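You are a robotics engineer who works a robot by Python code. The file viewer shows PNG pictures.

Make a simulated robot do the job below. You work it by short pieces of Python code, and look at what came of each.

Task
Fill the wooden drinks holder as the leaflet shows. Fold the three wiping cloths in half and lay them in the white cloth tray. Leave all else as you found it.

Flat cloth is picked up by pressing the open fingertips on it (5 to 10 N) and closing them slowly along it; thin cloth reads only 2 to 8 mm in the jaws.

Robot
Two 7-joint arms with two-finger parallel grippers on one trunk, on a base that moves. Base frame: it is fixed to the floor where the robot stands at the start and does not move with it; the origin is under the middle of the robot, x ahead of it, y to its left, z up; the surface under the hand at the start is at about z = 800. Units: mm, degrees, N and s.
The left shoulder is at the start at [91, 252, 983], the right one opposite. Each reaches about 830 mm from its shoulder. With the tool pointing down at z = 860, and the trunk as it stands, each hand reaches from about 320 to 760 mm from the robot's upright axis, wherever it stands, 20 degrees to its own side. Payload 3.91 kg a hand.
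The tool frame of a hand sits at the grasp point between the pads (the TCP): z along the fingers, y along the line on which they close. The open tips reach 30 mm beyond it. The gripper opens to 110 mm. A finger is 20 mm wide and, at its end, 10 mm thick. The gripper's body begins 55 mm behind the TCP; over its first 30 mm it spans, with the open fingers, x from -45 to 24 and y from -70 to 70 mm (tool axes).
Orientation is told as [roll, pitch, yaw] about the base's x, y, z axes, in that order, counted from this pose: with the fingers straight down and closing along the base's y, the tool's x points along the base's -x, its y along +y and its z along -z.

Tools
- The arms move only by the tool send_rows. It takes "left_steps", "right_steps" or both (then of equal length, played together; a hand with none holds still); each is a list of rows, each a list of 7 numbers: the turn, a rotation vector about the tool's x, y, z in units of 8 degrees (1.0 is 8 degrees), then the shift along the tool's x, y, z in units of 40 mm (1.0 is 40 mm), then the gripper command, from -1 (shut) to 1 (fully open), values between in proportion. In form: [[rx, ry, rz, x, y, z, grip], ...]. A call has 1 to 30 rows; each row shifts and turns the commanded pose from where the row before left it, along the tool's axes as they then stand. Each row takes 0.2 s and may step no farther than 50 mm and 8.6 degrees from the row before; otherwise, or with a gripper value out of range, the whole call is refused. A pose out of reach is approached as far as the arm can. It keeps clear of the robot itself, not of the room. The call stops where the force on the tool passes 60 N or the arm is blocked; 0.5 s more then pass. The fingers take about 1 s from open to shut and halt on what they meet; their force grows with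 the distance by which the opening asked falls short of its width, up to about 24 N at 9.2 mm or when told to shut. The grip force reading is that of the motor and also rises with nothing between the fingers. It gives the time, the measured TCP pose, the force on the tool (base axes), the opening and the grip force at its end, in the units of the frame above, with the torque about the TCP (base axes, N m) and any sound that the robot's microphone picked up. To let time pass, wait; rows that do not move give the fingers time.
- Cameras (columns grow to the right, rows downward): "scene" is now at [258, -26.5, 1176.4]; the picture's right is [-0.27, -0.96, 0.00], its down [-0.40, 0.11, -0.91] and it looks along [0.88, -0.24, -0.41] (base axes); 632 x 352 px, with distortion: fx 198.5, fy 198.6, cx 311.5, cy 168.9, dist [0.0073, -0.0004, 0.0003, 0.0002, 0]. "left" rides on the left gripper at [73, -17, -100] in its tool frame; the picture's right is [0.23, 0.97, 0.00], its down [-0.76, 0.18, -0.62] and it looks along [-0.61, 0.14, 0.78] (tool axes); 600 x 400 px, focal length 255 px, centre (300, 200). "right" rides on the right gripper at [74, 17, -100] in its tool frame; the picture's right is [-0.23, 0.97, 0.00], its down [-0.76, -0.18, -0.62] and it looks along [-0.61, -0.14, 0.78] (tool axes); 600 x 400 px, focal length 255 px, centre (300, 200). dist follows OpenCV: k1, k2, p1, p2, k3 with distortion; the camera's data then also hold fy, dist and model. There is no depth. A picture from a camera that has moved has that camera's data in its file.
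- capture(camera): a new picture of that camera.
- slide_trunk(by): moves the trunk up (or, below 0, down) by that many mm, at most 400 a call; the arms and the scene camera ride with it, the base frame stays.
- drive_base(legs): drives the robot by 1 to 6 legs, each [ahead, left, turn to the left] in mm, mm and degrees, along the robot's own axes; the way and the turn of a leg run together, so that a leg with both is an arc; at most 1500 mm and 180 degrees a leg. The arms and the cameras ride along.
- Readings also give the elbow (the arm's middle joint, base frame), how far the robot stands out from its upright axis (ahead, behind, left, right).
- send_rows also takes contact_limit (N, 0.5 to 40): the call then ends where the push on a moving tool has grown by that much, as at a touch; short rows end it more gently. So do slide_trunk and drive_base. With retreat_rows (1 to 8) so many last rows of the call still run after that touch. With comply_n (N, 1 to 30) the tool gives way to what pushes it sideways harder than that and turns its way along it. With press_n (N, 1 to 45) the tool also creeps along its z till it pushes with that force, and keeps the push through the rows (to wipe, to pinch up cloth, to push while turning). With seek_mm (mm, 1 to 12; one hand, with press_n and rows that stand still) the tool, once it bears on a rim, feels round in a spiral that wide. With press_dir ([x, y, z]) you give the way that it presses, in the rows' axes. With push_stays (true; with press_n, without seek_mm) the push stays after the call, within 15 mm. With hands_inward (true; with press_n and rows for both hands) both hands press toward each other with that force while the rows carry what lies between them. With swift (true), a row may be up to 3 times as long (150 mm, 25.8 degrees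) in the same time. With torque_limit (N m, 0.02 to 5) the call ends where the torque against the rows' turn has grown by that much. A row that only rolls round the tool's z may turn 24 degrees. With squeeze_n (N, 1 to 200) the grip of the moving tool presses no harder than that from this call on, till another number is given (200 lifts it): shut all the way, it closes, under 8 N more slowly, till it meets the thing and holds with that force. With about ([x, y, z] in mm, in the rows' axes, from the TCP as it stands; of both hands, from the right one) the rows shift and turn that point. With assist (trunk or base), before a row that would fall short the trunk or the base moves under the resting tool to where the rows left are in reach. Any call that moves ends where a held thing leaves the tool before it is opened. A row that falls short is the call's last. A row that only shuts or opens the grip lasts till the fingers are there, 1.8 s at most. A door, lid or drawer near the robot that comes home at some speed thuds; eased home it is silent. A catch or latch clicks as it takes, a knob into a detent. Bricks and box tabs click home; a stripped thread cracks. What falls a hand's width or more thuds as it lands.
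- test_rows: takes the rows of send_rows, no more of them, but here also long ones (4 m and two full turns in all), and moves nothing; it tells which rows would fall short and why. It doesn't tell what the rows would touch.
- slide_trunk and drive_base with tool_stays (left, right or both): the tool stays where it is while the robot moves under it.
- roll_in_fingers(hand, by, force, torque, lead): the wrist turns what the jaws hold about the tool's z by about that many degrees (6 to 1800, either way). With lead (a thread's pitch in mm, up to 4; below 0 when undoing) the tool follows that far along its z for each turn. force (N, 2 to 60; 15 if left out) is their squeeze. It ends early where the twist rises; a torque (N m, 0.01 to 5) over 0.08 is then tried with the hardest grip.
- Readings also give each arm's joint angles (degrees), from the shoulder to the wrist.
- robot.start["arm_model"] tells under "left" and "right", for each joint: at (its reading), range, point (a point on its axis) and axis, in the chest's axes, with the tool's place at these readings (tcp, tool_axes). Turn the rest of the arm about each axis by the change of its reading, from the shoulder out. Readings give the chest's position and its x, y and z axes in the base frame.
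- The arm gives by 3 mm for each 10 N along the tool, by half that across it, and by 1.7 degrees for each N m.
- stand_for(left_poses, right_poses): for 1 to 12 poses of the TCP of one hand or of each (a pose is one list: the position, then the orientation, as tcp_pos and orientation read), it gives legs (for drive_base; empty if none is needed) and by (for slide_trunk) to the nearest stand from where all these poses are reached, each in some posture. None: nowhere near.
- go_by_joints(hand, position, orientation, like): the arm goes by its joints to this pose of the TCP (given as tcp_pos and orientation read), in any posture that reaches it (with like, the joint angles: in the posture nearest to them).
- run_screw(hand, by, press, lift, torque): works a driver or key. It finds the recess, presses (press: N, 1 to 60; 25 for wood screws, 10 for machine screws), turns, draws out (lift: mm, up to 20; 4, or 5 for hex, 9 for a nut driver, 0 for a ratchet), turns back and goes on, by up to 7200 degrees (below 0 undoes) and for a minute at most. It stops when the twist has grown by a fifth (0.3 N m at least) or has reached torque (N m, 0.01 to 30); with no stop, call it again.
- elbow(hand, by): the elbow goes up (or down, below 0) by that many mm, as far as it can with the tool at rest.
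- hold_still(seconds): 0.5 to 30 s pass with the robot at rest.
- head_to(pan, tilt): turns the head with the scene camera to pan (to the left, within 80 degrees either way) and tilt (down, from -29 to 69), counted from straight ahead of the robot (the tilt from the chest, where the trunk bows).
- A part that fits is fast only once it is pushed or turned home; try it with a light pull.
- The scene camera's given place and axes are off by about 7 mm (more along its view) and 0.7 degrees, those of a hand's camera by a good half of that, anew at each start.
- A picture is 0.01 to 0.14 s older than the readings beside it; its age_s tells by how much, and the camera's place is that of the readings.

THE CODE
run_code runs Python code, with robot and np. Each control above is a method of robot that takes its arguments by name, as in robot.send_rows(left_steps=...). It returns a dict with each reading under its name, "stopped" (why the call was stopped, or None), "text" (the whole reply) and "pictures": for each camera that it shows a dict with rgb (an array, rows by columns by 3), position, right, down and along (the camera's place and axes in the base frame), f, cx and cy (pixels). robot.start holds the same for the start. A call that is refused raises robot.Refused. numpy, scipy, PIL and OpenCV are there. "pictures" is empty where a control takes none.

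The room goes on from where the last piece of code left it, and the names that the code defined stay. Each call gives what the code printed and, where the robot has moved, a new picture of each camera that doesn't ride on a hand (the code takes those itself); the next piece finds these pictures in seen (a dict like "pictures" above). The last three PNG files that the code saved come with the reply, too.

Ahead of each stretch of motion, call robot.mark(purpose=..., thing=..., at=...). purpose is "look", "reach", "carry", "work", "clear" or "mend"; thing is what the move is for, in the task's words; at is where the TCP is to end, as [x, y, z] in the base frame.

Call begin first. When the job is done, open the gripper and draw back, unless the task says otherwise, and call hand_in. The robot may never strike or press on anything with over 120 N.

Request:
begin()

```text
The code runs in /workdir/runs/start0.
clock: 0.0
left_tcp_pos: [478.6, 50.5, 1054.5]
left_orientation: [-0.4, -0.3, 0.3]
left_force: [0.0, 0.0, 0.0]
left_moment: [0.0, 0.0, 0.0]
left_gripper_width: 110.0
left_gripper_force: 0.0
left_joint angles: [146.2, 15.5, -69.4, 86.4, -71.1, 115.3, -101.0]
left_elbow: [396.9, 314.0, 1101.9]
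right_tcp_pos: [377.1, -333.0, 1042.8]
right_orientation: [-0.2, -0.4, 0.2]
right_force: [0.0, 0.0, 0.0]
right_moment: [0.0, 0.0, 0.0]
right_gripper_width: 110.0
right_gripper_force: 0.1
right_joint angles: [33.9, 126.4, 31.2, 116.8, 134.0, -93.6, 39.5]
right_elbow: [126.9, -510.8, 1191.1]
trunk travel left (down, up): [-241.0, 273.0]
robot x, y, heading: [0.5, 2.0, 0.4]
stands out: [520.0, 320.0, 380.0, 590.0]
chest position: [75.2, 0.2, 994.8]
chest axes: [[0.8021, 0.0, -0.5972], [0.0, 1.0, 0.0], [0.5972, 0.0, 0.8021]]
head pan, tilt: [-15.4, 24.4]
at 0 s; pictures: scene
```

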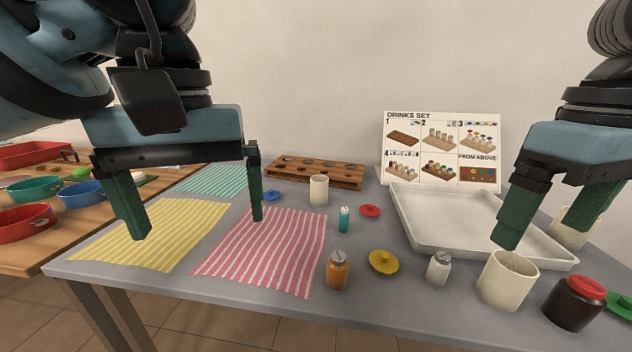

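```python
from PIL import Image
import cv2, json
def save(p,name,scale=2):
    im=Image.fromarray(p['rgb']); im=im.resize((im.width*scale,im.height*scale),Image.LANCZOS); im.save(name)
P={}
for c in ['scene','left','right']:
    r=robot.capture(camera=c)
    P[c]=r['pictures'][c]
    save(P[c],f'{c}0.png')
    print({k:v for k,v in P[c].items() if k!='rgb'})
print(robot.start.keys())
print(robot.start['arm_model'])
```

```text
{'position': array([ 258. ,  -26.5, 1176.4]), 'right': array([-0.2657, -0.9641,  0.    ]), 'down': array([-0.3981,  0.1097, -0.9108]), 'along': array([ 0.878 , -0.242 , -0.4129]), 'f': 198.5, 'cx': 311.5, 'cy': 168.9, 'fy': 198.6, 'dist': array([ 0.0073, -0.0004,  0.0003,  0.0002,  0.    ]), 'model': 'radial', 'age_s': 0.021}
{'position': array([ 405.4,   33.7, 1154.9]), 'right': array([-0.2324,  0.9726, -0.0075]), 'down': array([0.7576, 0.1858, 0.6257]), 'along': array([ 0.61  ,  0.1397, -0.7799]), 'f': 255.2, 'cx': 300.0, 'cy': 200.0, 'age_s': 0.037}
{'position': array([ 303.1, -316. , 1143. ]), 'right': array([ 0.2243,  0.9746, -0.0023]), 'down': array([ 0.7575, -0.1728,  0.6295]), 'along': array([ 0.6132, -0.1429, -0.7769]), 'f': 255.2, 'cx': 300.0, 'cy': 200.0, 'age_s': 0.013}
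dict_keys(['stopped', 'text', 'clock', 'left_tcp_pos', 'left_orientation', 'left_force', 'left_moment', 'left_gripper_width', 'left_gripper_force', 'left_joint angles', 'left_elbow', 'right_tcp_pos', 'right_orientation', 'right_force', 'right_moment', 'right_gripper_width', 'right_gripper_force', 'right_joint angles', 'right_elbow', 'trunk travel left (down, up)', 'robot x, y, heading', 'stands out', 'chest position', 'chest axes', 'head pan, tilt', 'pictures', 'arm_model'])
{'left': {'at': [146.16, 15.46, -69.4, 86.44, -71.12, 115.31, -100.96], 'range': [[-66.0, 170.0], [-23.0, 147.0], [-147.0, 147.0], [2.0, 144.0], [-164.0, 164.0], [-115.0, 115.0], [-172.0, 172.0]], 'point': [[20.0, 182.0, 0.0], [20.0, 252.0, 0.0], [73.6, 278.6, 79.9], [194.0, 313.7, 278.5], [198.6, 236.4, 346.2], [173.6, 51.8, 440.6], [206.7, 51.4, 396.7]], 'axis': [[0.0, -1.0, 0.0], [-0.8306, 0.0, 0.5569], [-0.5367, -0.2666, -0.8005], [0.8297, -0.3391, -0.4434], [0.1196, 0.8839, -0.4522], [0.7844, 0.195, 0.5888], [-0.6013, 0.0064, 0.799]], 'slides': [False, False, False, False, False, False, False], 'tcp': [287.9, 50.6, 288.8], 'tool_axes': [[-0.799, -0.005, -0.6013], [-0.0002, 1.0, -0.0081], [0.6013, -0.0064, -0.799]]}, 'right': {'at': [33.89, 126.43, 31.17, 116.78, 133.96, -93.65, 39.48], 'range': [[-66.0, 170.0], [-23.0, 147.0], [-147.0, 147.0], [2.0, 144.0], [-164.0, 164.0], [-115.0, 115.0], [-172.0, 172.0]], 'point': [[20.0, -182.0, 0.0], [20.0, -252.0, 0.0], [-13.1, -332.3, 49.2], [-75.9, -510.5, 188.7], [-21.7, -465.3, 263.4], [98.6, -332.3, 370.5], [131.8, -332.5, 326.6]], 'axis': [[0.0, -1.0, 0.0], [-0.8301, 0.0, -0.5577], [-0.3312, -0.8046, 0.4929], [-0.8136, 0.5081, 0.2828], [0.5759, 0.6369, 0.5125], [0.507, -0.77, 0.3873], [0.6034, -0.0039, -0.7975]], 'slides': [False, False, False, False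, False, False, False], 'tcp': [213.3, -333.0, 219.0], 'tool_axes': [[-0.7975, -0.0027, -0.6033], [0.0001, 1.0, -0.0047], [0.6034, -0.0039, -0.7975]]}}
at 0 s; pictures: scene0.png, left0.png, right0.png
```

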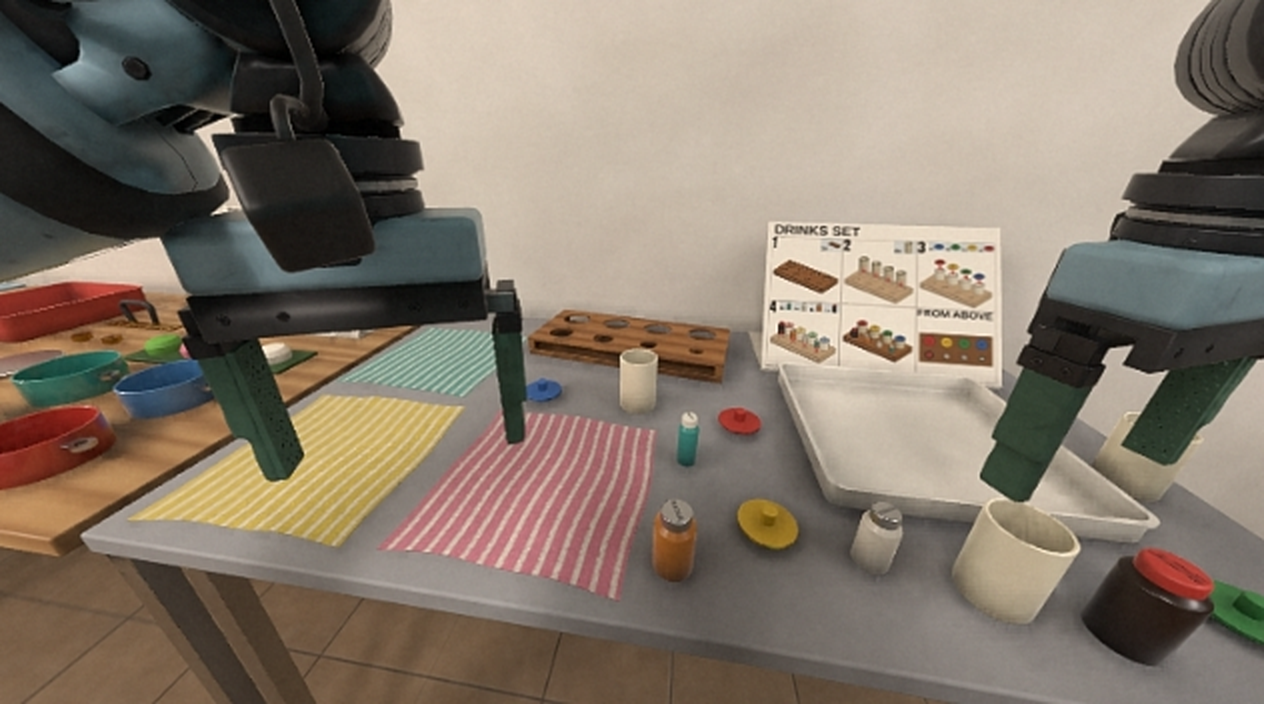

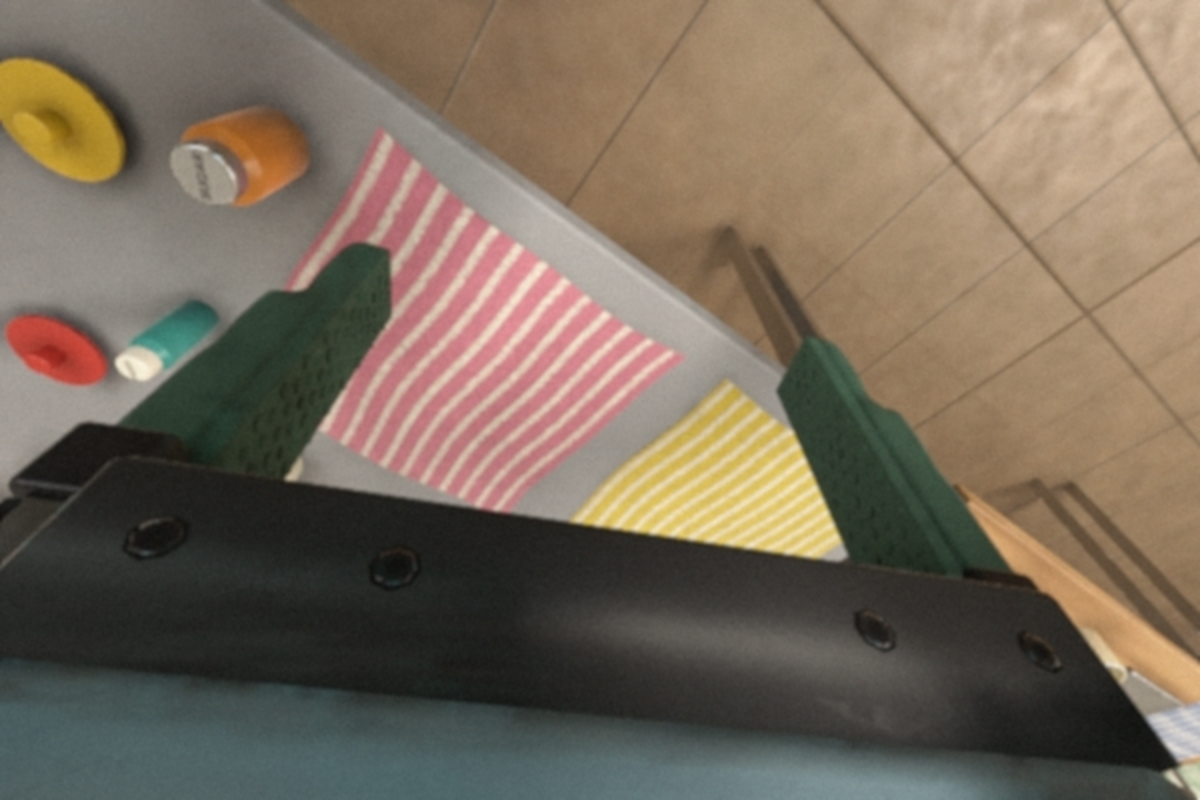

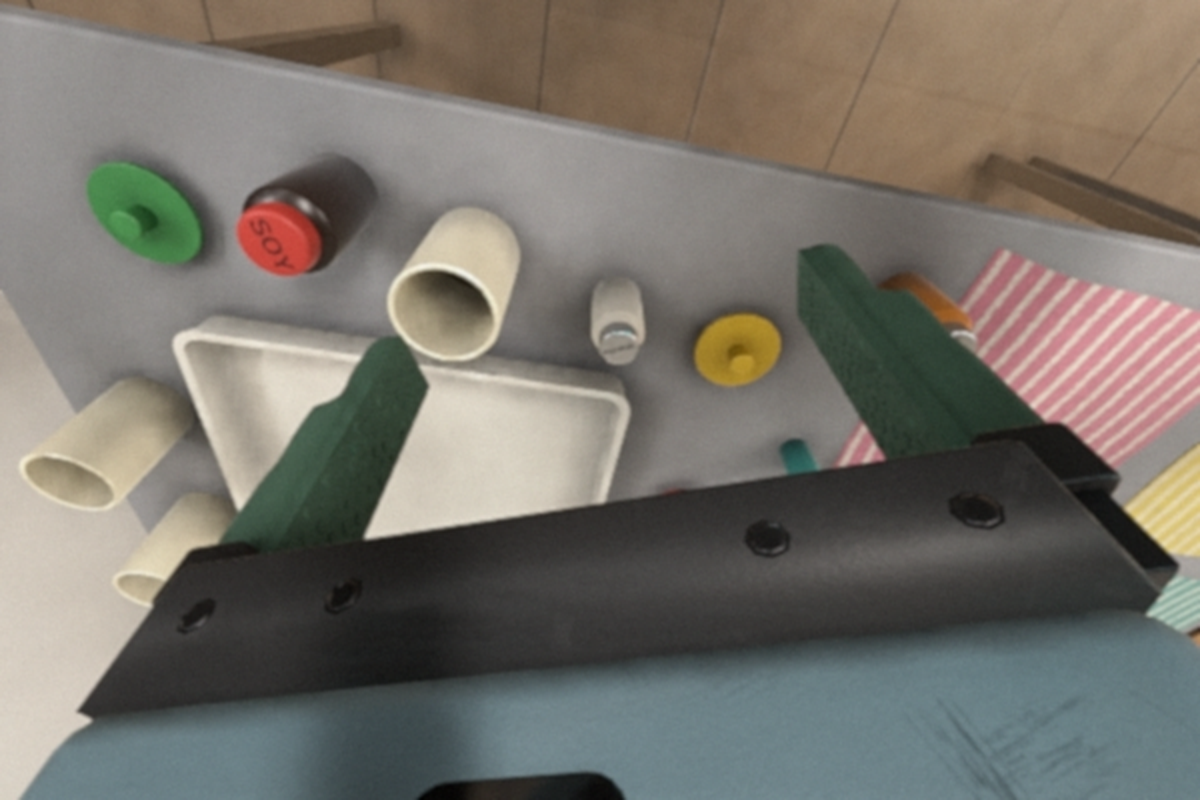

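```python
def crop(p,box,name,scale=6):
    im=Image.fromarray(p['rgb'] if isinstance(p,dict) else p).crop(box); im=im.resize((im.width*scale,im.height*scale),Image.BICUBIC); im.save(name)
# average several frames
def avg(cam,n=8):
    L=[robot.capture(camera=cam)['pictures'][cam] for i in range(n)]
    p=dict(L[-1]); p['rgb']=np.mean([l['rgb'].astype(float) for l in L],0).round().astype(np.uint8)
    return p
S0=avg('scene',10)
crop(S0,(375,105,510,200),'leaf.png',10)
crop(S0,(250,140,400,230),'holder.png',9)
```

```text
at 0 s; pictures: leaf.png, holder.png
```

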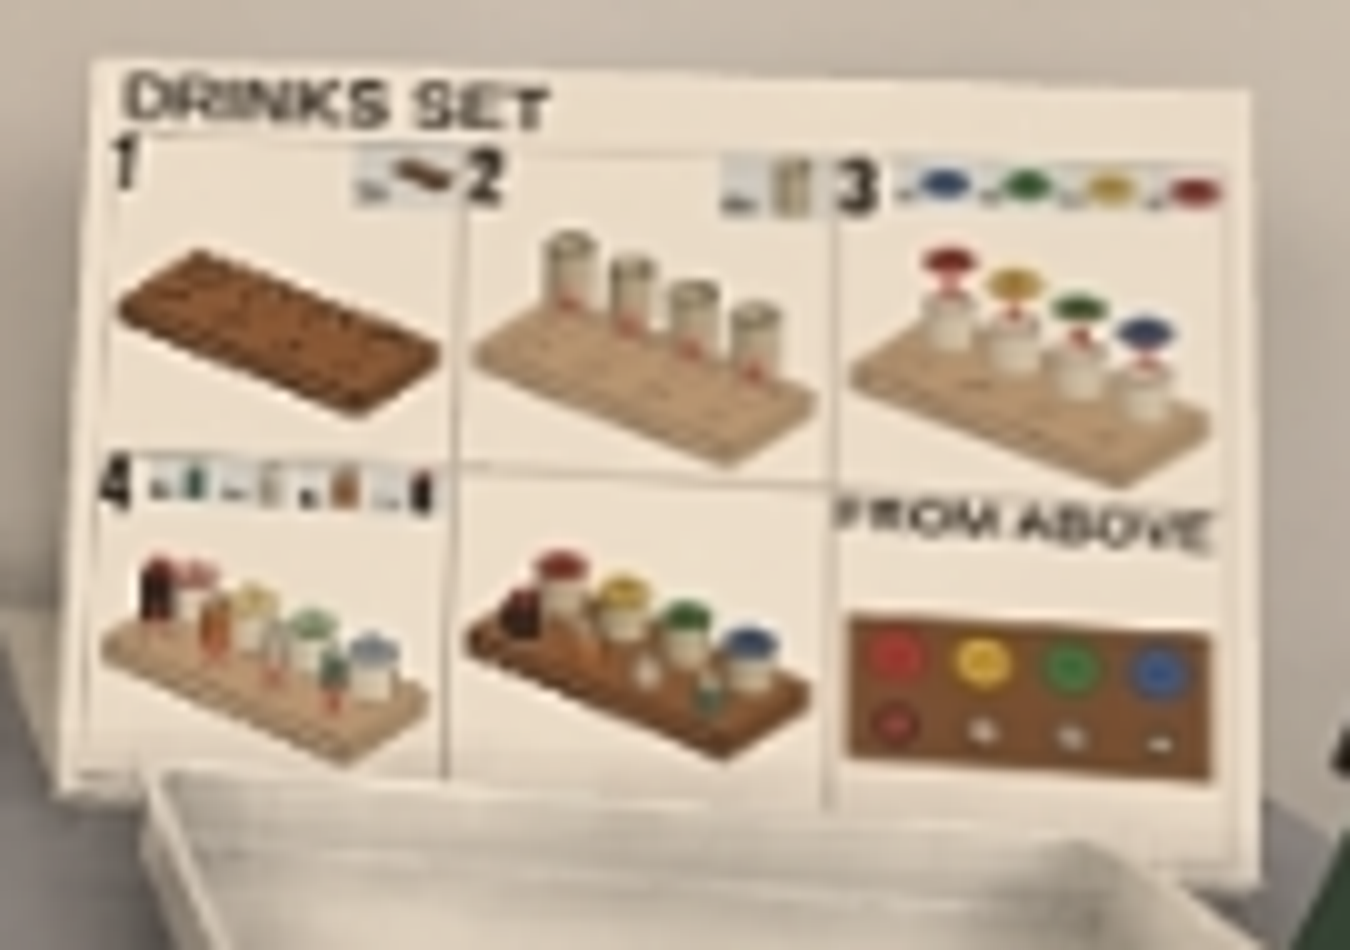

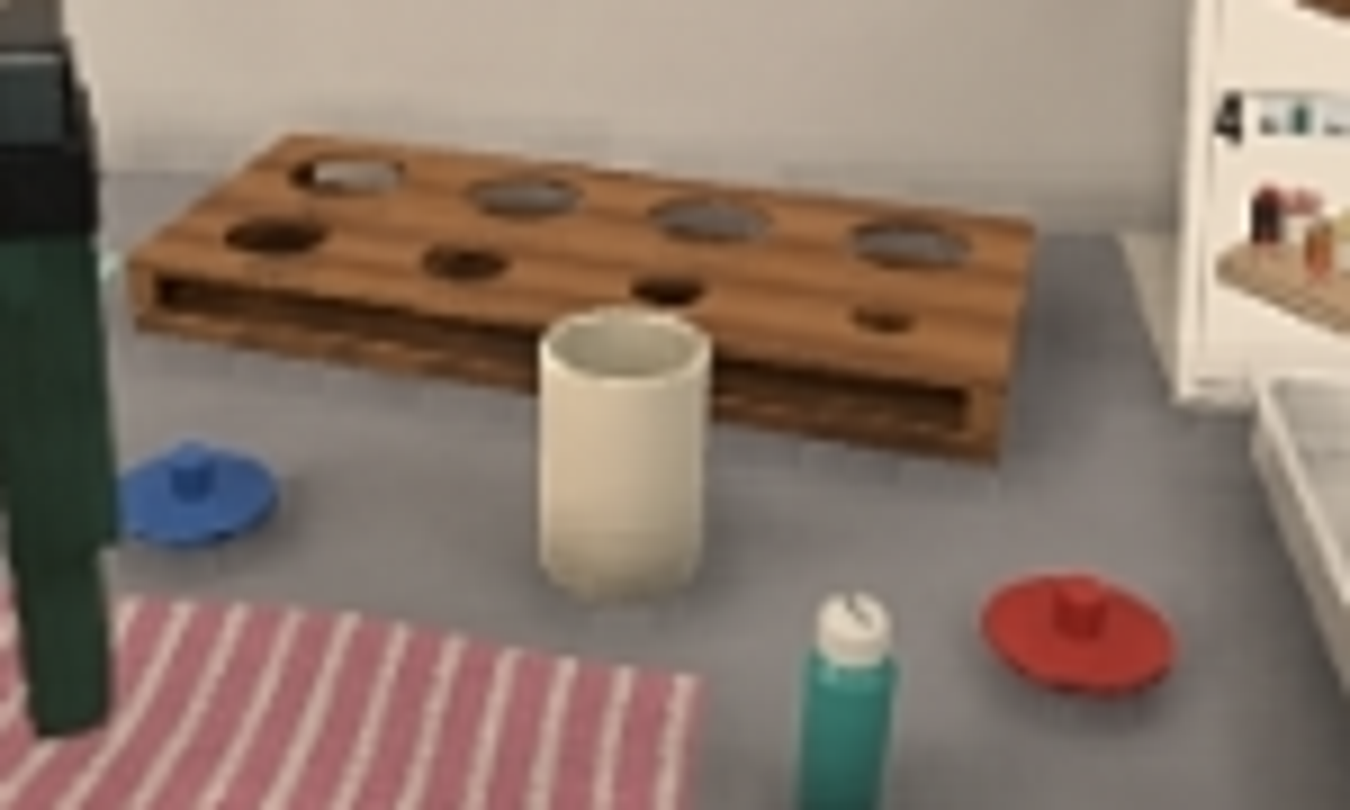

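```python
from scipy.spatial.transform import Rotation as Rot
from PIL import ImageDraw
def proj(p,X):
    X=np.asarray(X,float); d=X-p['position']
    x=d@p['right']; y=d@p['down']; z=d@p['along']
    z=np.where(z<1e-3,1e-3,z)
    x=x/z; y=y/z
    if 'dist' in p:
        k1,k2,p1,p2,k3=p['dist']; r2=x*x+y*y
        r2c=np.minimum(r2,9)
        g=1+k1*r2c+k2*r2c**2+k3*r2c**3
        x,y=x*g+2*p1*x*y+p2*(r2+2*x*x), y*g+p1*(r2+2*y*y)+2*p2*x*y
    return np.stack([p['f']*x+p['cx'],p.get('fy',p['f'])*y+p['cy']],-1)
def ray(p,u,v):
    x=(u-p['cx'])/p['f']; y=(v-p['cy'])/p.get('fy',p['f'])
    if 'dist' in p:
        K=np.eye(3)
        q=cv2.undistortPoints(np.array([[[x,y]]],float),K,np.array(p['dist'],float))[0,0]; x,y=q
    d=x*p['right']+y*p['down']+p['along']; return d/np.linalg.norm(d)
def onz(p,u,v,z):
    d=ray(p,u,v); t=(z-p['position'][2])/d[2]; return p['position']+t*d
def tri(obs):
    A=np.zeros((3,3)); b=np.zeros(3)
    for p,u,v in obs:
        d=ray(p,u,v); M=np.eye(3)-np.outer(d,d); A+=M; b+=M@p['position']
    X=np.linalg.solve(A,b)
    return X,[np.round(proj(p,X)-[u,v],1) for p,u,v in obs]
def topmap(p,z,xr,yr,s=1.0,name=None,grid=50):
    xs=np.arange(xr[1],xr[0],-1/s); ys=np.arange(yr[1],yr[0],-1/s)
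    XX,YY=np.meshgrid(xs,ys,indexing='ij')
    uv=proj(p,np.stack([XX,YY,np.full_like(XX,z)],-1)).astype(np.float32)
    im=cv2.remap(p['rgb'],uv[...,0],uv[...,1],cv2.INTER_CUBIC)
    I=Image.fromarray(im); D=ImageDraw.Draw(I,'RGBA')
    if grid:
        for x in range(int(np.ceil(xr[0]/grid))*grid,int(xr[1]),grid):
            r=(xr[1]-x)*s; D.line([(0,r),(I.width,r)],fill=(0,0,255,60)); D.text((2,r),str(x),fill=(0,0,255))
        for y in range(int(np.ceil(yr[0]/grid))*grid,int(yr[1]),grid):
            c=(yr[1]-y)*s; D.line([(c,0),(c,I.height)],fill=(0,0,255,60)); D.text((c+2,2),str(y),fill=(0,0,255))
    if name: I.save(name)
    return I
L0=avg('left',6); R0=avg('right',6)
topmap(S0,800,(100,1300),(-1000,700),0.9,'ms.png',100)
topmap(L0,800,(100,1300),(-1000,700),0.9,'ml.png',100)
topmap(R0,800,(100,1300),(-1000,700),0.9,'mr.png',100)
print(tri([(S0,769/2,512/2),(L0,30/2,128/2),(R0,742/2,362/2)]))
print(tri([(S0,619/2,599/2),(L0,381/2,128/2),(R0,1001/2,249/2)]))
print(tri([(S0,381/2,548/2),(L0,684/2,356/2)]))
```

```text
(array([ 532.28565095, -265.13393734,  831.25846182]), [array([-2.1, -6.3]), array([ 3.5, -7.4]), array([-1.9, -2.4])])
(array([496.38348842, -84.28288707, 805.26292349]), [array([-2. , -5.3]), array([ 0.4, -4.6]), array([-2.4, -2.5])])
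(array([648.30663789, 165.90397207, 755.75654037]), [array([-1.7,  0.6]), array([-1.9,  0. ])])
at 0 s; pictures: ms.png, ml.png, mr.png
```

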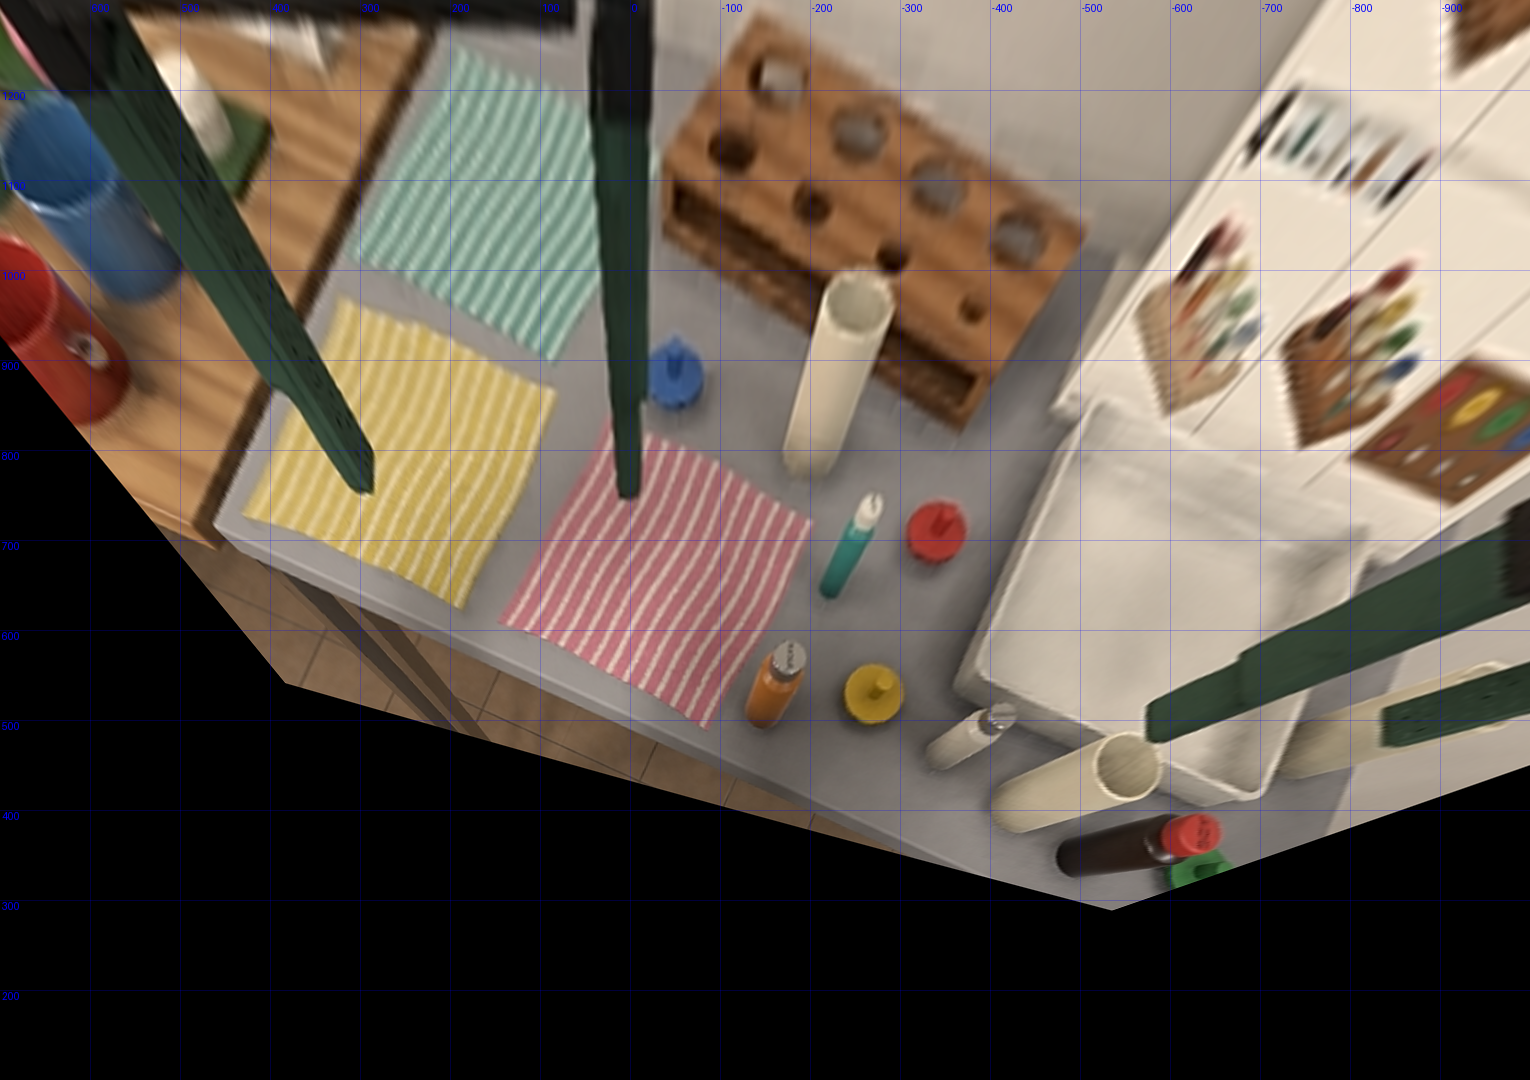

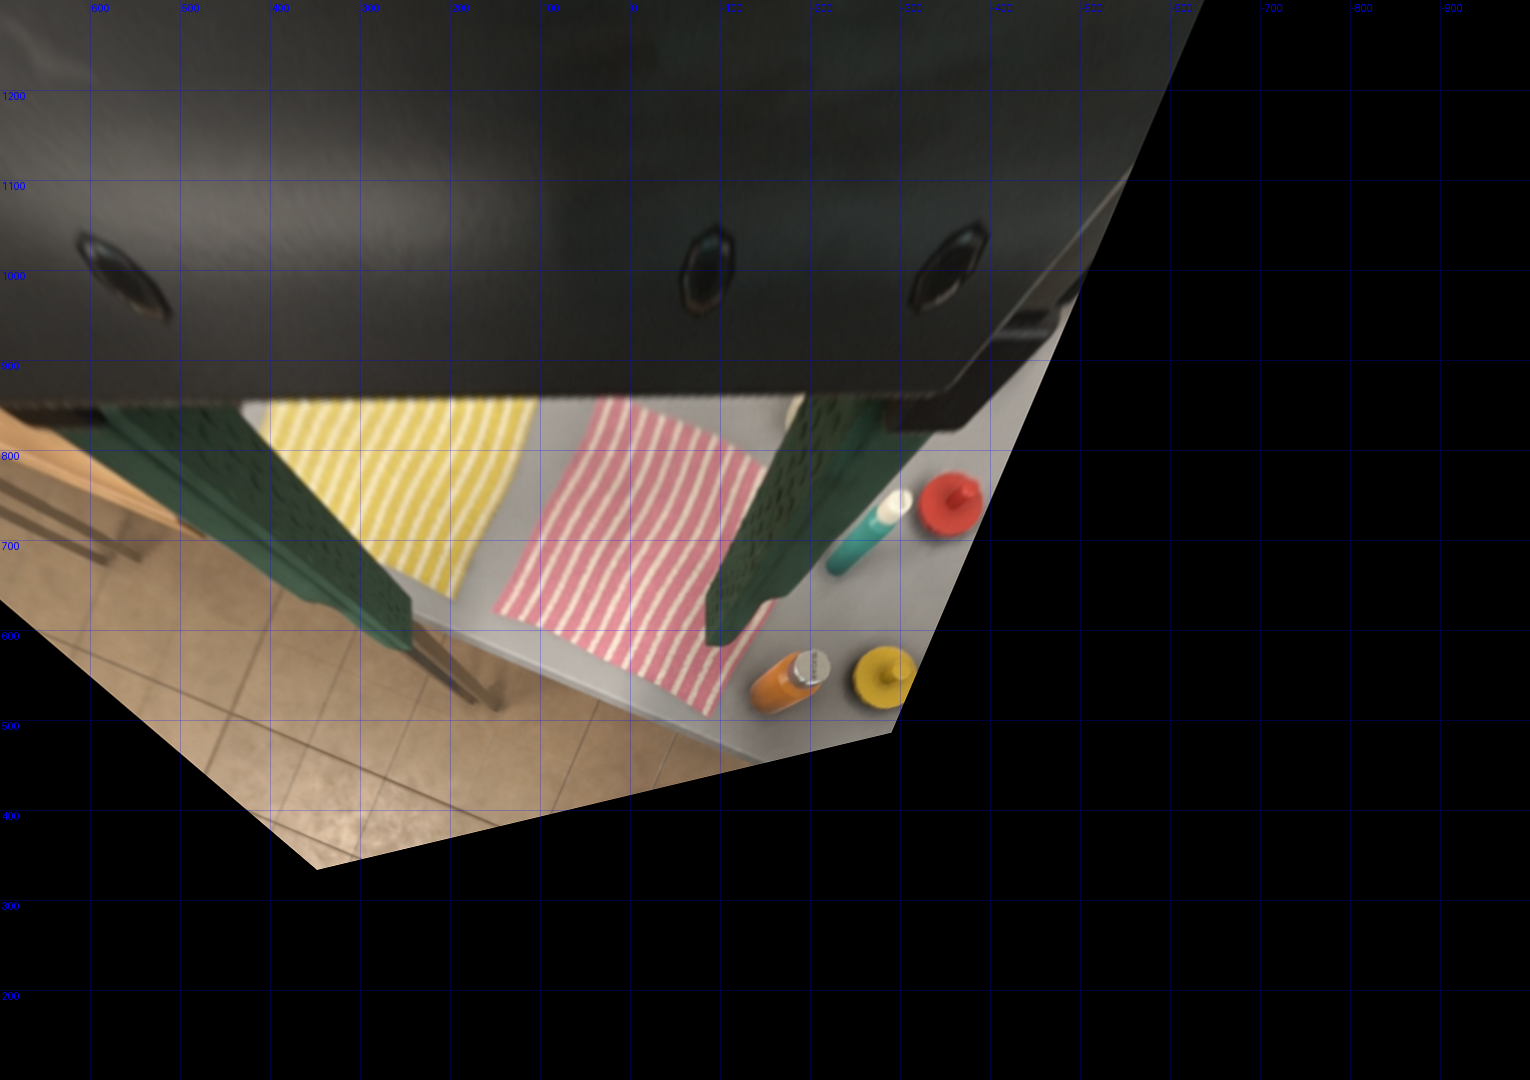

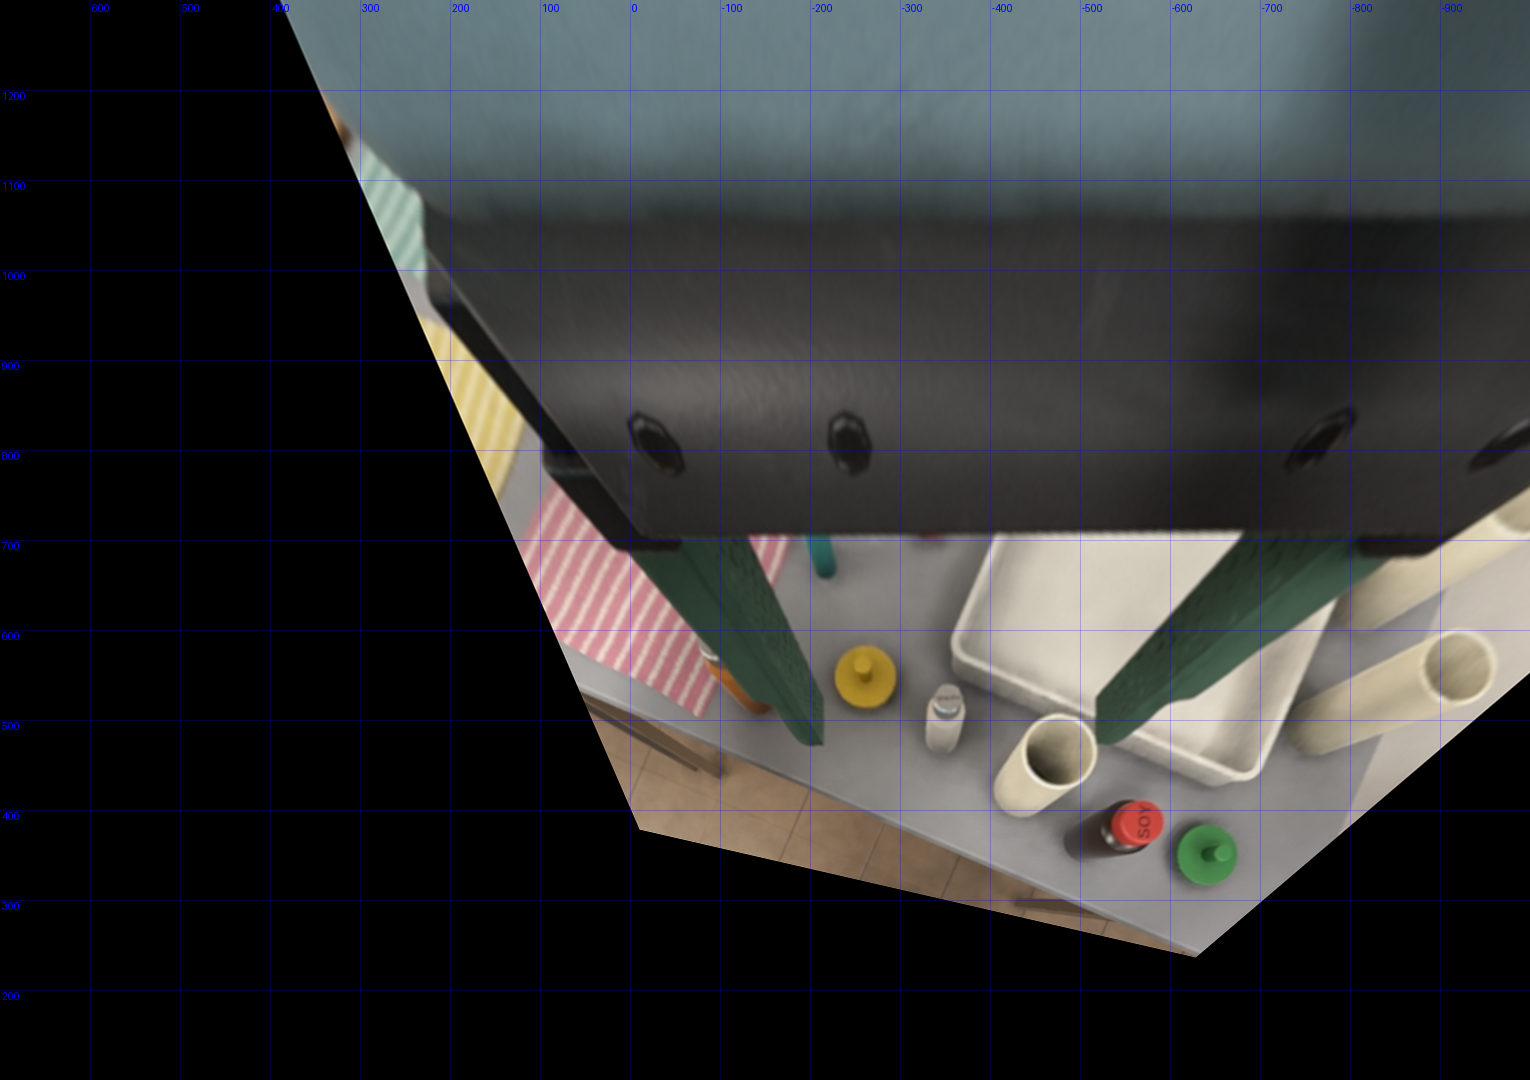

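```python
robot.mark(purpose='look',thing='table and floor in front of the base',at=[377,-333,1043])
r=robot.head_to(pan=-23,tilt=62)
print(r['text'])
S1=avg('scene',8); save(S1,'s1.png',2)
print({k:v for k,v in S1.items() if k!='rgb'})
```

```text
clock: 1.4
left_tcp_pos: [478.6, 50.5, 1054.5]
left_orientation: [-0.4, -0.3, 0.3]
left_force: [0.0, -0.3, -0.2]
left_moment: [0.05, 0.0, 0.0]
left_gripper_width: 110.0
left_gripper_force: 0.0
left_joint angles: [146.2, 15.5, -69.4, 86.4, -71.1, 115.3, -101.0]
left_elbow: [396.9, 314.0, 1101.9]
right_tcp_pos: [377.1, -333.0, 1042.8]
right_orientation: [-0.2, -0.4, 0.2]
right_force: [0.0, 0.1, 0.0]
right_moment: [-0.01, 0.0, 0.01]
right_gripper_width: 110.0
right_gripper_force: 0.1
right_joint angles: [33.9, 126.4, 31.2, 116.8, 134.0, -93.6, 39.5]
right_elbow: [126.9, -510.8, 1191.1]
trunk travel left (down, up): [-241.0, 273.0]
robot x, y, heading: [0.5, 2.0, 0.4]
stands out: [520.0, 320.0, 380.0, 590.0]
chest position: [75.2, 0.2, 994.8]
chest axes: [[0.8021, 0.0, -0.5972], [0.0, 1.0, 0.0], [0.5972, 0.0, 0.8021]]
head pan, tilt: [-23.0, 61.9]
{'position': array([ 224.6,  -26.6, 1119.3]), 'right': array([-0.3906, -0.9206,  0.    ]), 'down': array([-0.8123,  0.3446, -0.4705]), 'along': array([ 0.4331, -0.1837, -0.8824]), 'f': 198.5, 'cx': 311.5, 'cy': 168.9, 'fy': 198.6, 'dist': array([ 0.0073, -0.0004,  0.0003,  0.0002,  0.    ]), 'model': 'radial', 'age_s': 0.025}
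at 1 s; pictures: scene, s1.png
```

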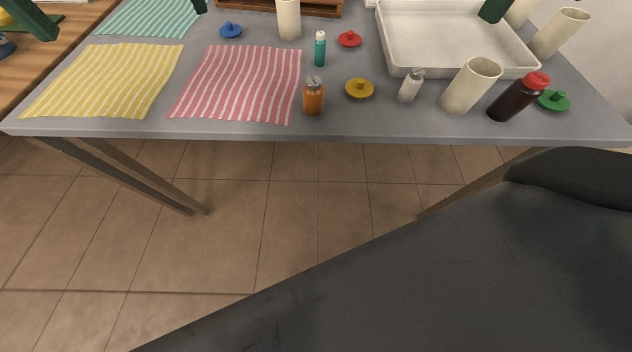

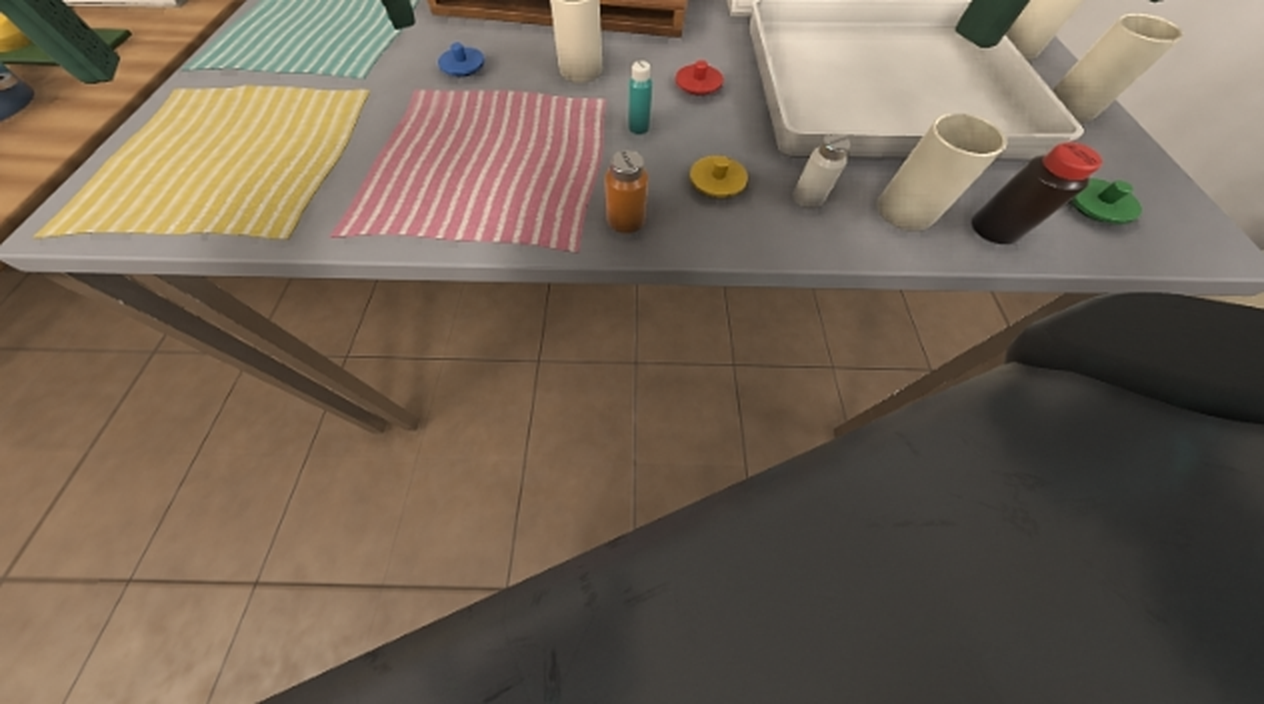

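```python
for n,(u,v,z) in dict(legL1=(380,431,0),legL2=(415,429,0),legR=(836,436,0),cornL=(2,250,800),cornR=(1262,277,800),mid=(630,267,800)).items():
    print(n,onz(S1,u/2,v/2,z).round())
topmap(S1,800,(100,1300),(-1000,700),0.9,'ms.png',100)
for pose in ([1130,-165,900,0,0,-30],[1130,-165,900,0,-30,-30],[980,-410,900,0,0,-30],[980,-410,900,0,-30,-30]):
    for h in ('left','right'):
        try:
            r=robot.stand_for(**{h+'_poses':[pose]}); print(h,pose,r['text'])
        except Exception as e: print(e)
```

```text
legL1 [768. 491.   0.]
legL2 [735. 399.   0.]
legR [ 251. -689.    0.]
cornL [721. 449. 800.]
cornR [ 200. -693.  800.]
mid [ 453. -131.  800.]
left [1130, -165, 900, 0, 0, -30] legs: [[450.0, 0.0, 0.0], [0.0, 0.0, -60.0]]
by: 200.0
right [1130, -165, 900, 0, 0, -30] legs: [[525.0, 150.0, 0.0], [0.0, 0.0, 15.0]]
by: 200.0
left [1130, -165, 900, 0, -30, -30] legs: [[375.0, -150.0, 0.0], [0.0, 0.0, -30.0]]
by: 100.0
right [1130, -165, 900, 0, -30, -30] legs: [[450.0, 150.0, 0.0]]
by: 100.0
left [980, -410, 900, 0, 0, -30] legs: [[375.0, -150.0, 0.0], [0.0, 0.0, -60.0]]
by: 200.0
right [980, -410, 900, 0, 0, -30] legs: [[450.0, 0.0, 0.0]]
by: 200.0
left [980, -410, 900, 0, -30, -30] legs: [[225.0, -375.0, 0.0], [0.0, 0.0, -30.0]]
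by: 0.0
right [980, -410, 900, 0, -30, -30] legs: [[300.0, -75.0, 0.0]]
by: 0.0
at 1 s; pictures: scene, ms.png
```

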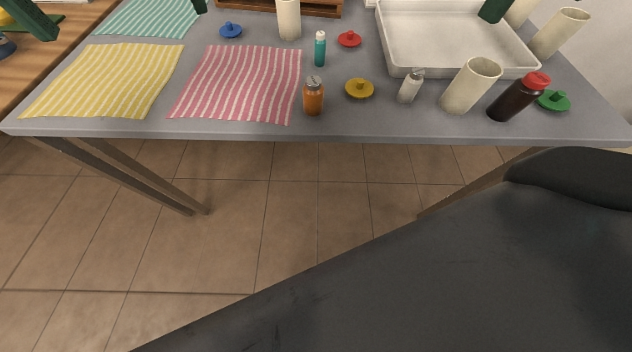

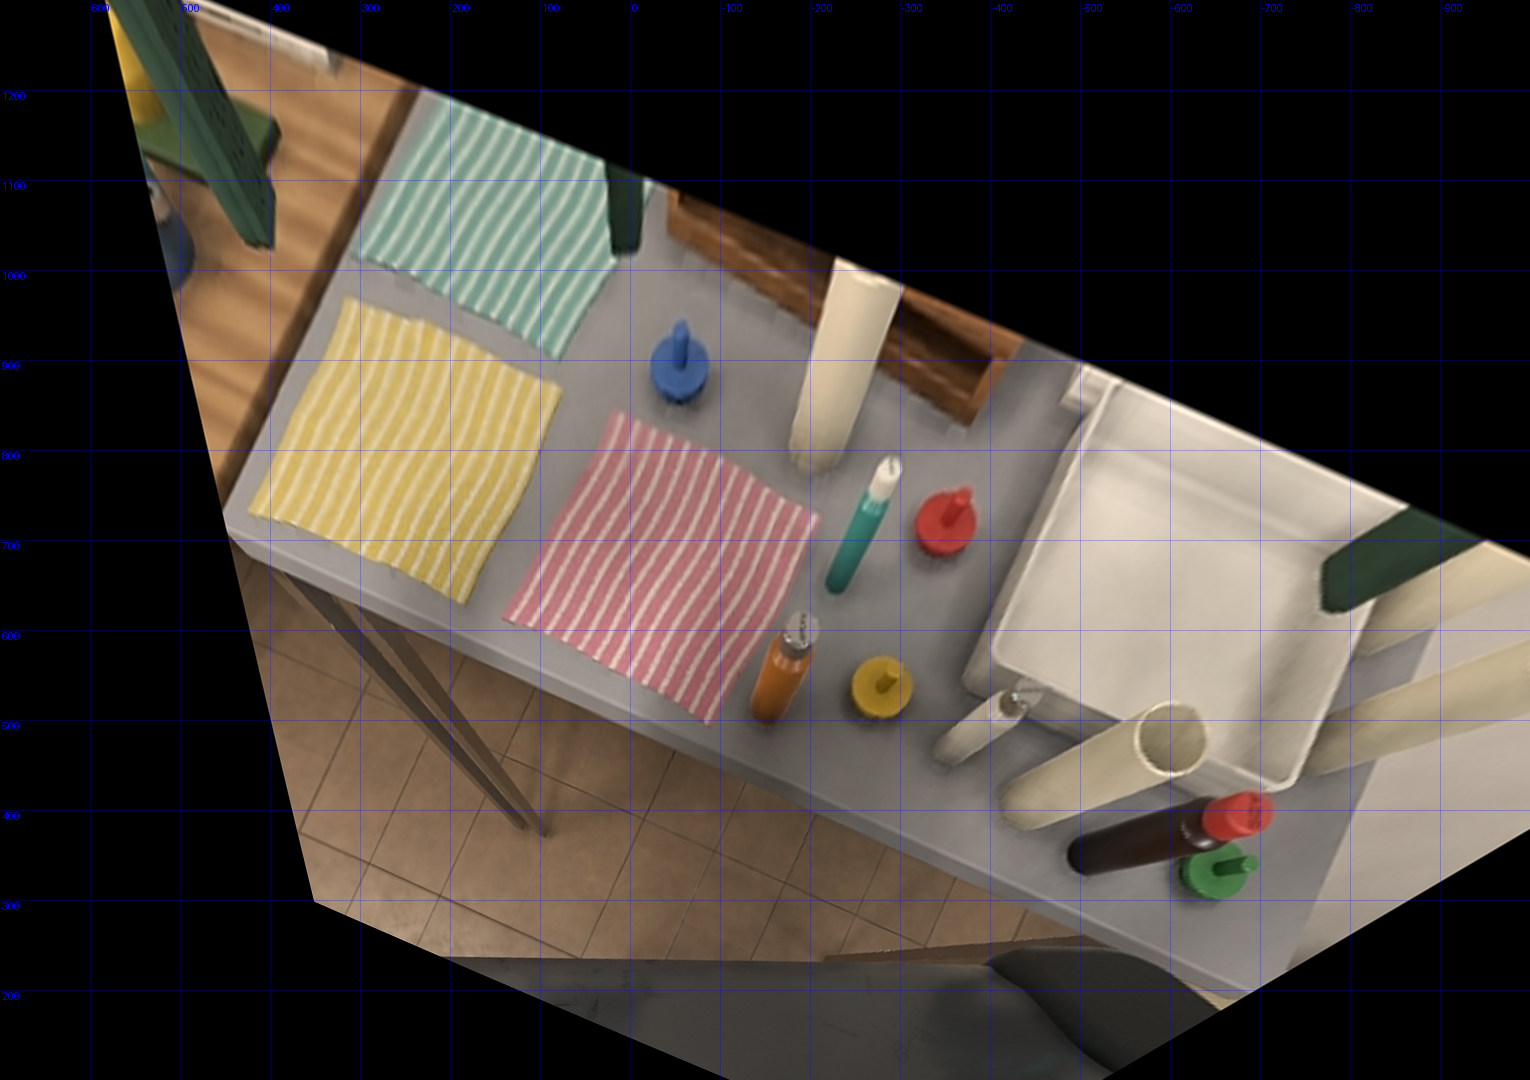

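```python
import time
for lean in (0,-30,-45):
  for z in (890,):
    out=[]
    for x in range(700,1001,30):
        r=robot.stand_for(right_poses=[[x,-252,z,0,lean,0]])
        out.append((x,r.get('legs'),r.get('by')))
    print(lean,z,out)
for y in (0,-100,-252):
    out=[]
    for x in range(150,401,50):
        r=robot.stand_for(right_poses=[[x,y,850,0,0,0]])
        out.append((x,r.get('legs'),r.get('by')))
    print(y,out)
print(r['text'])
```

```text
0 890 [(700, [[150.0, 0.0, 0.0]], 0.0), (730, [[150.0, 0.0, 0.0]], 0.0), (760, [[225.0, 0.0, 0.0]], 0.0), (790, [[225.0, 0.0, 0.0]], 0.0), (820, [[225.0, 0.0, 0.0]], 0.0), (850, [[300.0, 0.0, 0.0]], 0.0), (880, [[300.0, 0.0, 0.0]], 0.0), (910, [[375.0, 75.0, 0.0]], 0.0), (940, [[375.0, 75.0, 0.0]], 0.0), (970, [[375.0, 75.0, 0.0]], 0.0), (1000, [[300.0, 0.0, 0.0], [0.0, 0.0, 30.0]], 0.0)]
-30 890 [(700, [], 0.0), (730, [[75.0, 0.0, 0.0]], 0.0), (760, [[75.0, 0.0, 0.0]], 0.0), (790, [[150.0, 0.0, 0.0]], 0.0), (820, [[150.0, 0.0, 0.0]], 0.0), (850, [[150.0, 0.0, 0.0]], 0.0), (880, [[225.0, 0.0, 0.0]], 0.0), (910, [[225.0, 0.0, 0.0]], 0.0), (940, [[300.0, 0.0, 0.0]], 0.0), (970, [[300.0, 0.0, 0.0]], 0.0), (1000, [[300.0, 0.0, 0.0]], 0.0)]
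-45 890 [(700, [], 0.0), (730, [], 0.0), (760, [[75.0, 0.0, 0.0]], 0.0), (790, [[75.0, 0.0, 0.0]], 0.0), (820, [[75.0, 0.0, 0.0]], -100.0), (850, [[150.0, 0.0, 0.0]], 0.0), (880, [[150.0, 0.0, 0.0]], 0.0), (910, [[225.0, 0.0, 0.0]], 0.0), (940, [[225.0, 0.0, 0.0]], 0.0), (970, [[225.0, 0.0, 0.0]], -100.0), (1000, [[300.0, 0.0, 0.0]], 0.0)]
0 [(150, [[-75.0, 0.0, 0.0]], 100.0), (200, [], 200.0), (250, [], 100.0), (300, [], 0.0), (350, [], 0.0), (400, [], 0.0)]
-100 [(150, [[-150.0, 0.0, 0.0]], 0.0), (200, [], 200.0), (250, [[-75.0, 0.0, 0.0]], 0.0), (300, [], 0.0), (350, [], 0.0), (400, [], 0.0)]
-252 [(150, [[-150.0, 150.0, 0.0]], 0.0), (200, [[-150.0, 0.0, 0.0]], 0.0), (250, [], -200.0), (300, [[-75.0, 0.0, 0.0]], 0.0), (350, [], 0.0), (400, [], 0.0)]
legs: []
by: 0.0
at 1 s; pictures: scene
```

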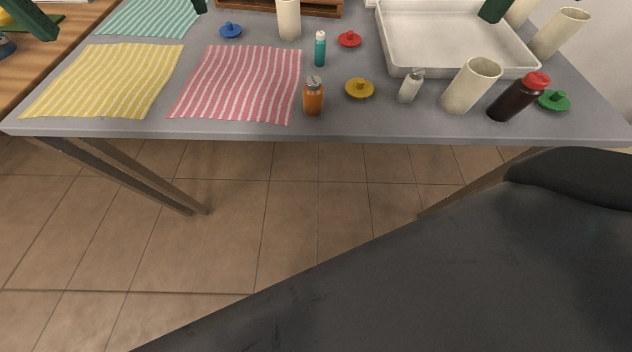

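```python
from scipy.spatial.transform import Slerp
R00=np.diag([-1.,1,-1])
def RM(o): return Rot.from_euler('xyz',o,degrees=True).as_matrix()@R00
def OR(R): return Rot.from_matrix(R@R00.T).as_euler('xyz',degrees=True)
ST={}
def upd(r):
    for k,v in r.items():
        if k not in('pictures','text'): ST[k]=v
    return r
upd(robot.start); upd(robot.capture(camera='scene'))
def pose(h): return np.array(ST[h+'_tcp_pos'],float),RM(ST[h+'_orientation'])
def rel(p0,R0,p1,R1,g):
    return list(np.degrees(Rot.from_matrix(R0.T@R1).as_rotvec())/8)+list(R0.T@(p1-p0)/40)+[g]
def test(h,plist):
    p,R=pose(h); rows=[]
    for q,o in plist:
        q=np.array(q,float); R1=RM(o) if np.ndim(o)==1 else o
        rows.append([float(a) for a in rel(p,R,q,R1,1)]); p,R=q,R1
    return robot.test_rows(**{h+'_steps':rows})
for lean in (0,-30,-45):
    r=test('right',[([500,-252,890],[0,lean,0])]+[([x,-252,890],[0,lean,0]) for x in range(640,960,20)])
    print(lean,r['text'])
print(r.keys())
```

```text
0 right hand would fall short: row 3, 4, 5, 6, 7, 8, 9, 10, 11, 12, 13, 14, 15, 16, 17 (row 3: joint 2 at its end (1 is at the shoulder); short by 17.0 mm and 0.0 degrees; no clear posture reaches the last pose from here; it does with the base 300.0 mm ahead and 0.0 to the left; with assist the robot looks for a place from which the rows are in reach)
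-30 right hand would fall short: row 8, 9, 10, 11, 12, 13, 14, 15, 16, 17 (row 8: joint 2 at its end (1 is at the shoulder); short by 18.0 mm and 0.0 degrees; no clear posture reaches the last pose from here; it does with the base 200.0 mm ahead and 0.0 to the left; with assist the robot looks for a place from which the rows are in reach)
-45 right hand would fall short: row 10, 11, 12, 13, 14, 15, 16, 17 (row 10: joint 2 at its end (1 is at the shoulder); short by 15.0 mm and 0.0 degrees; no clear posture reaches the last pose from here; it does with the base 200.0 mm ahead and 0.0 to the left; with assist the robot looks for a place from which the rows are in reach)
dict_keys(['stopped', 'text', 'right hand would fall short', 'pictures'])
at 1 s; pictures: scene
```

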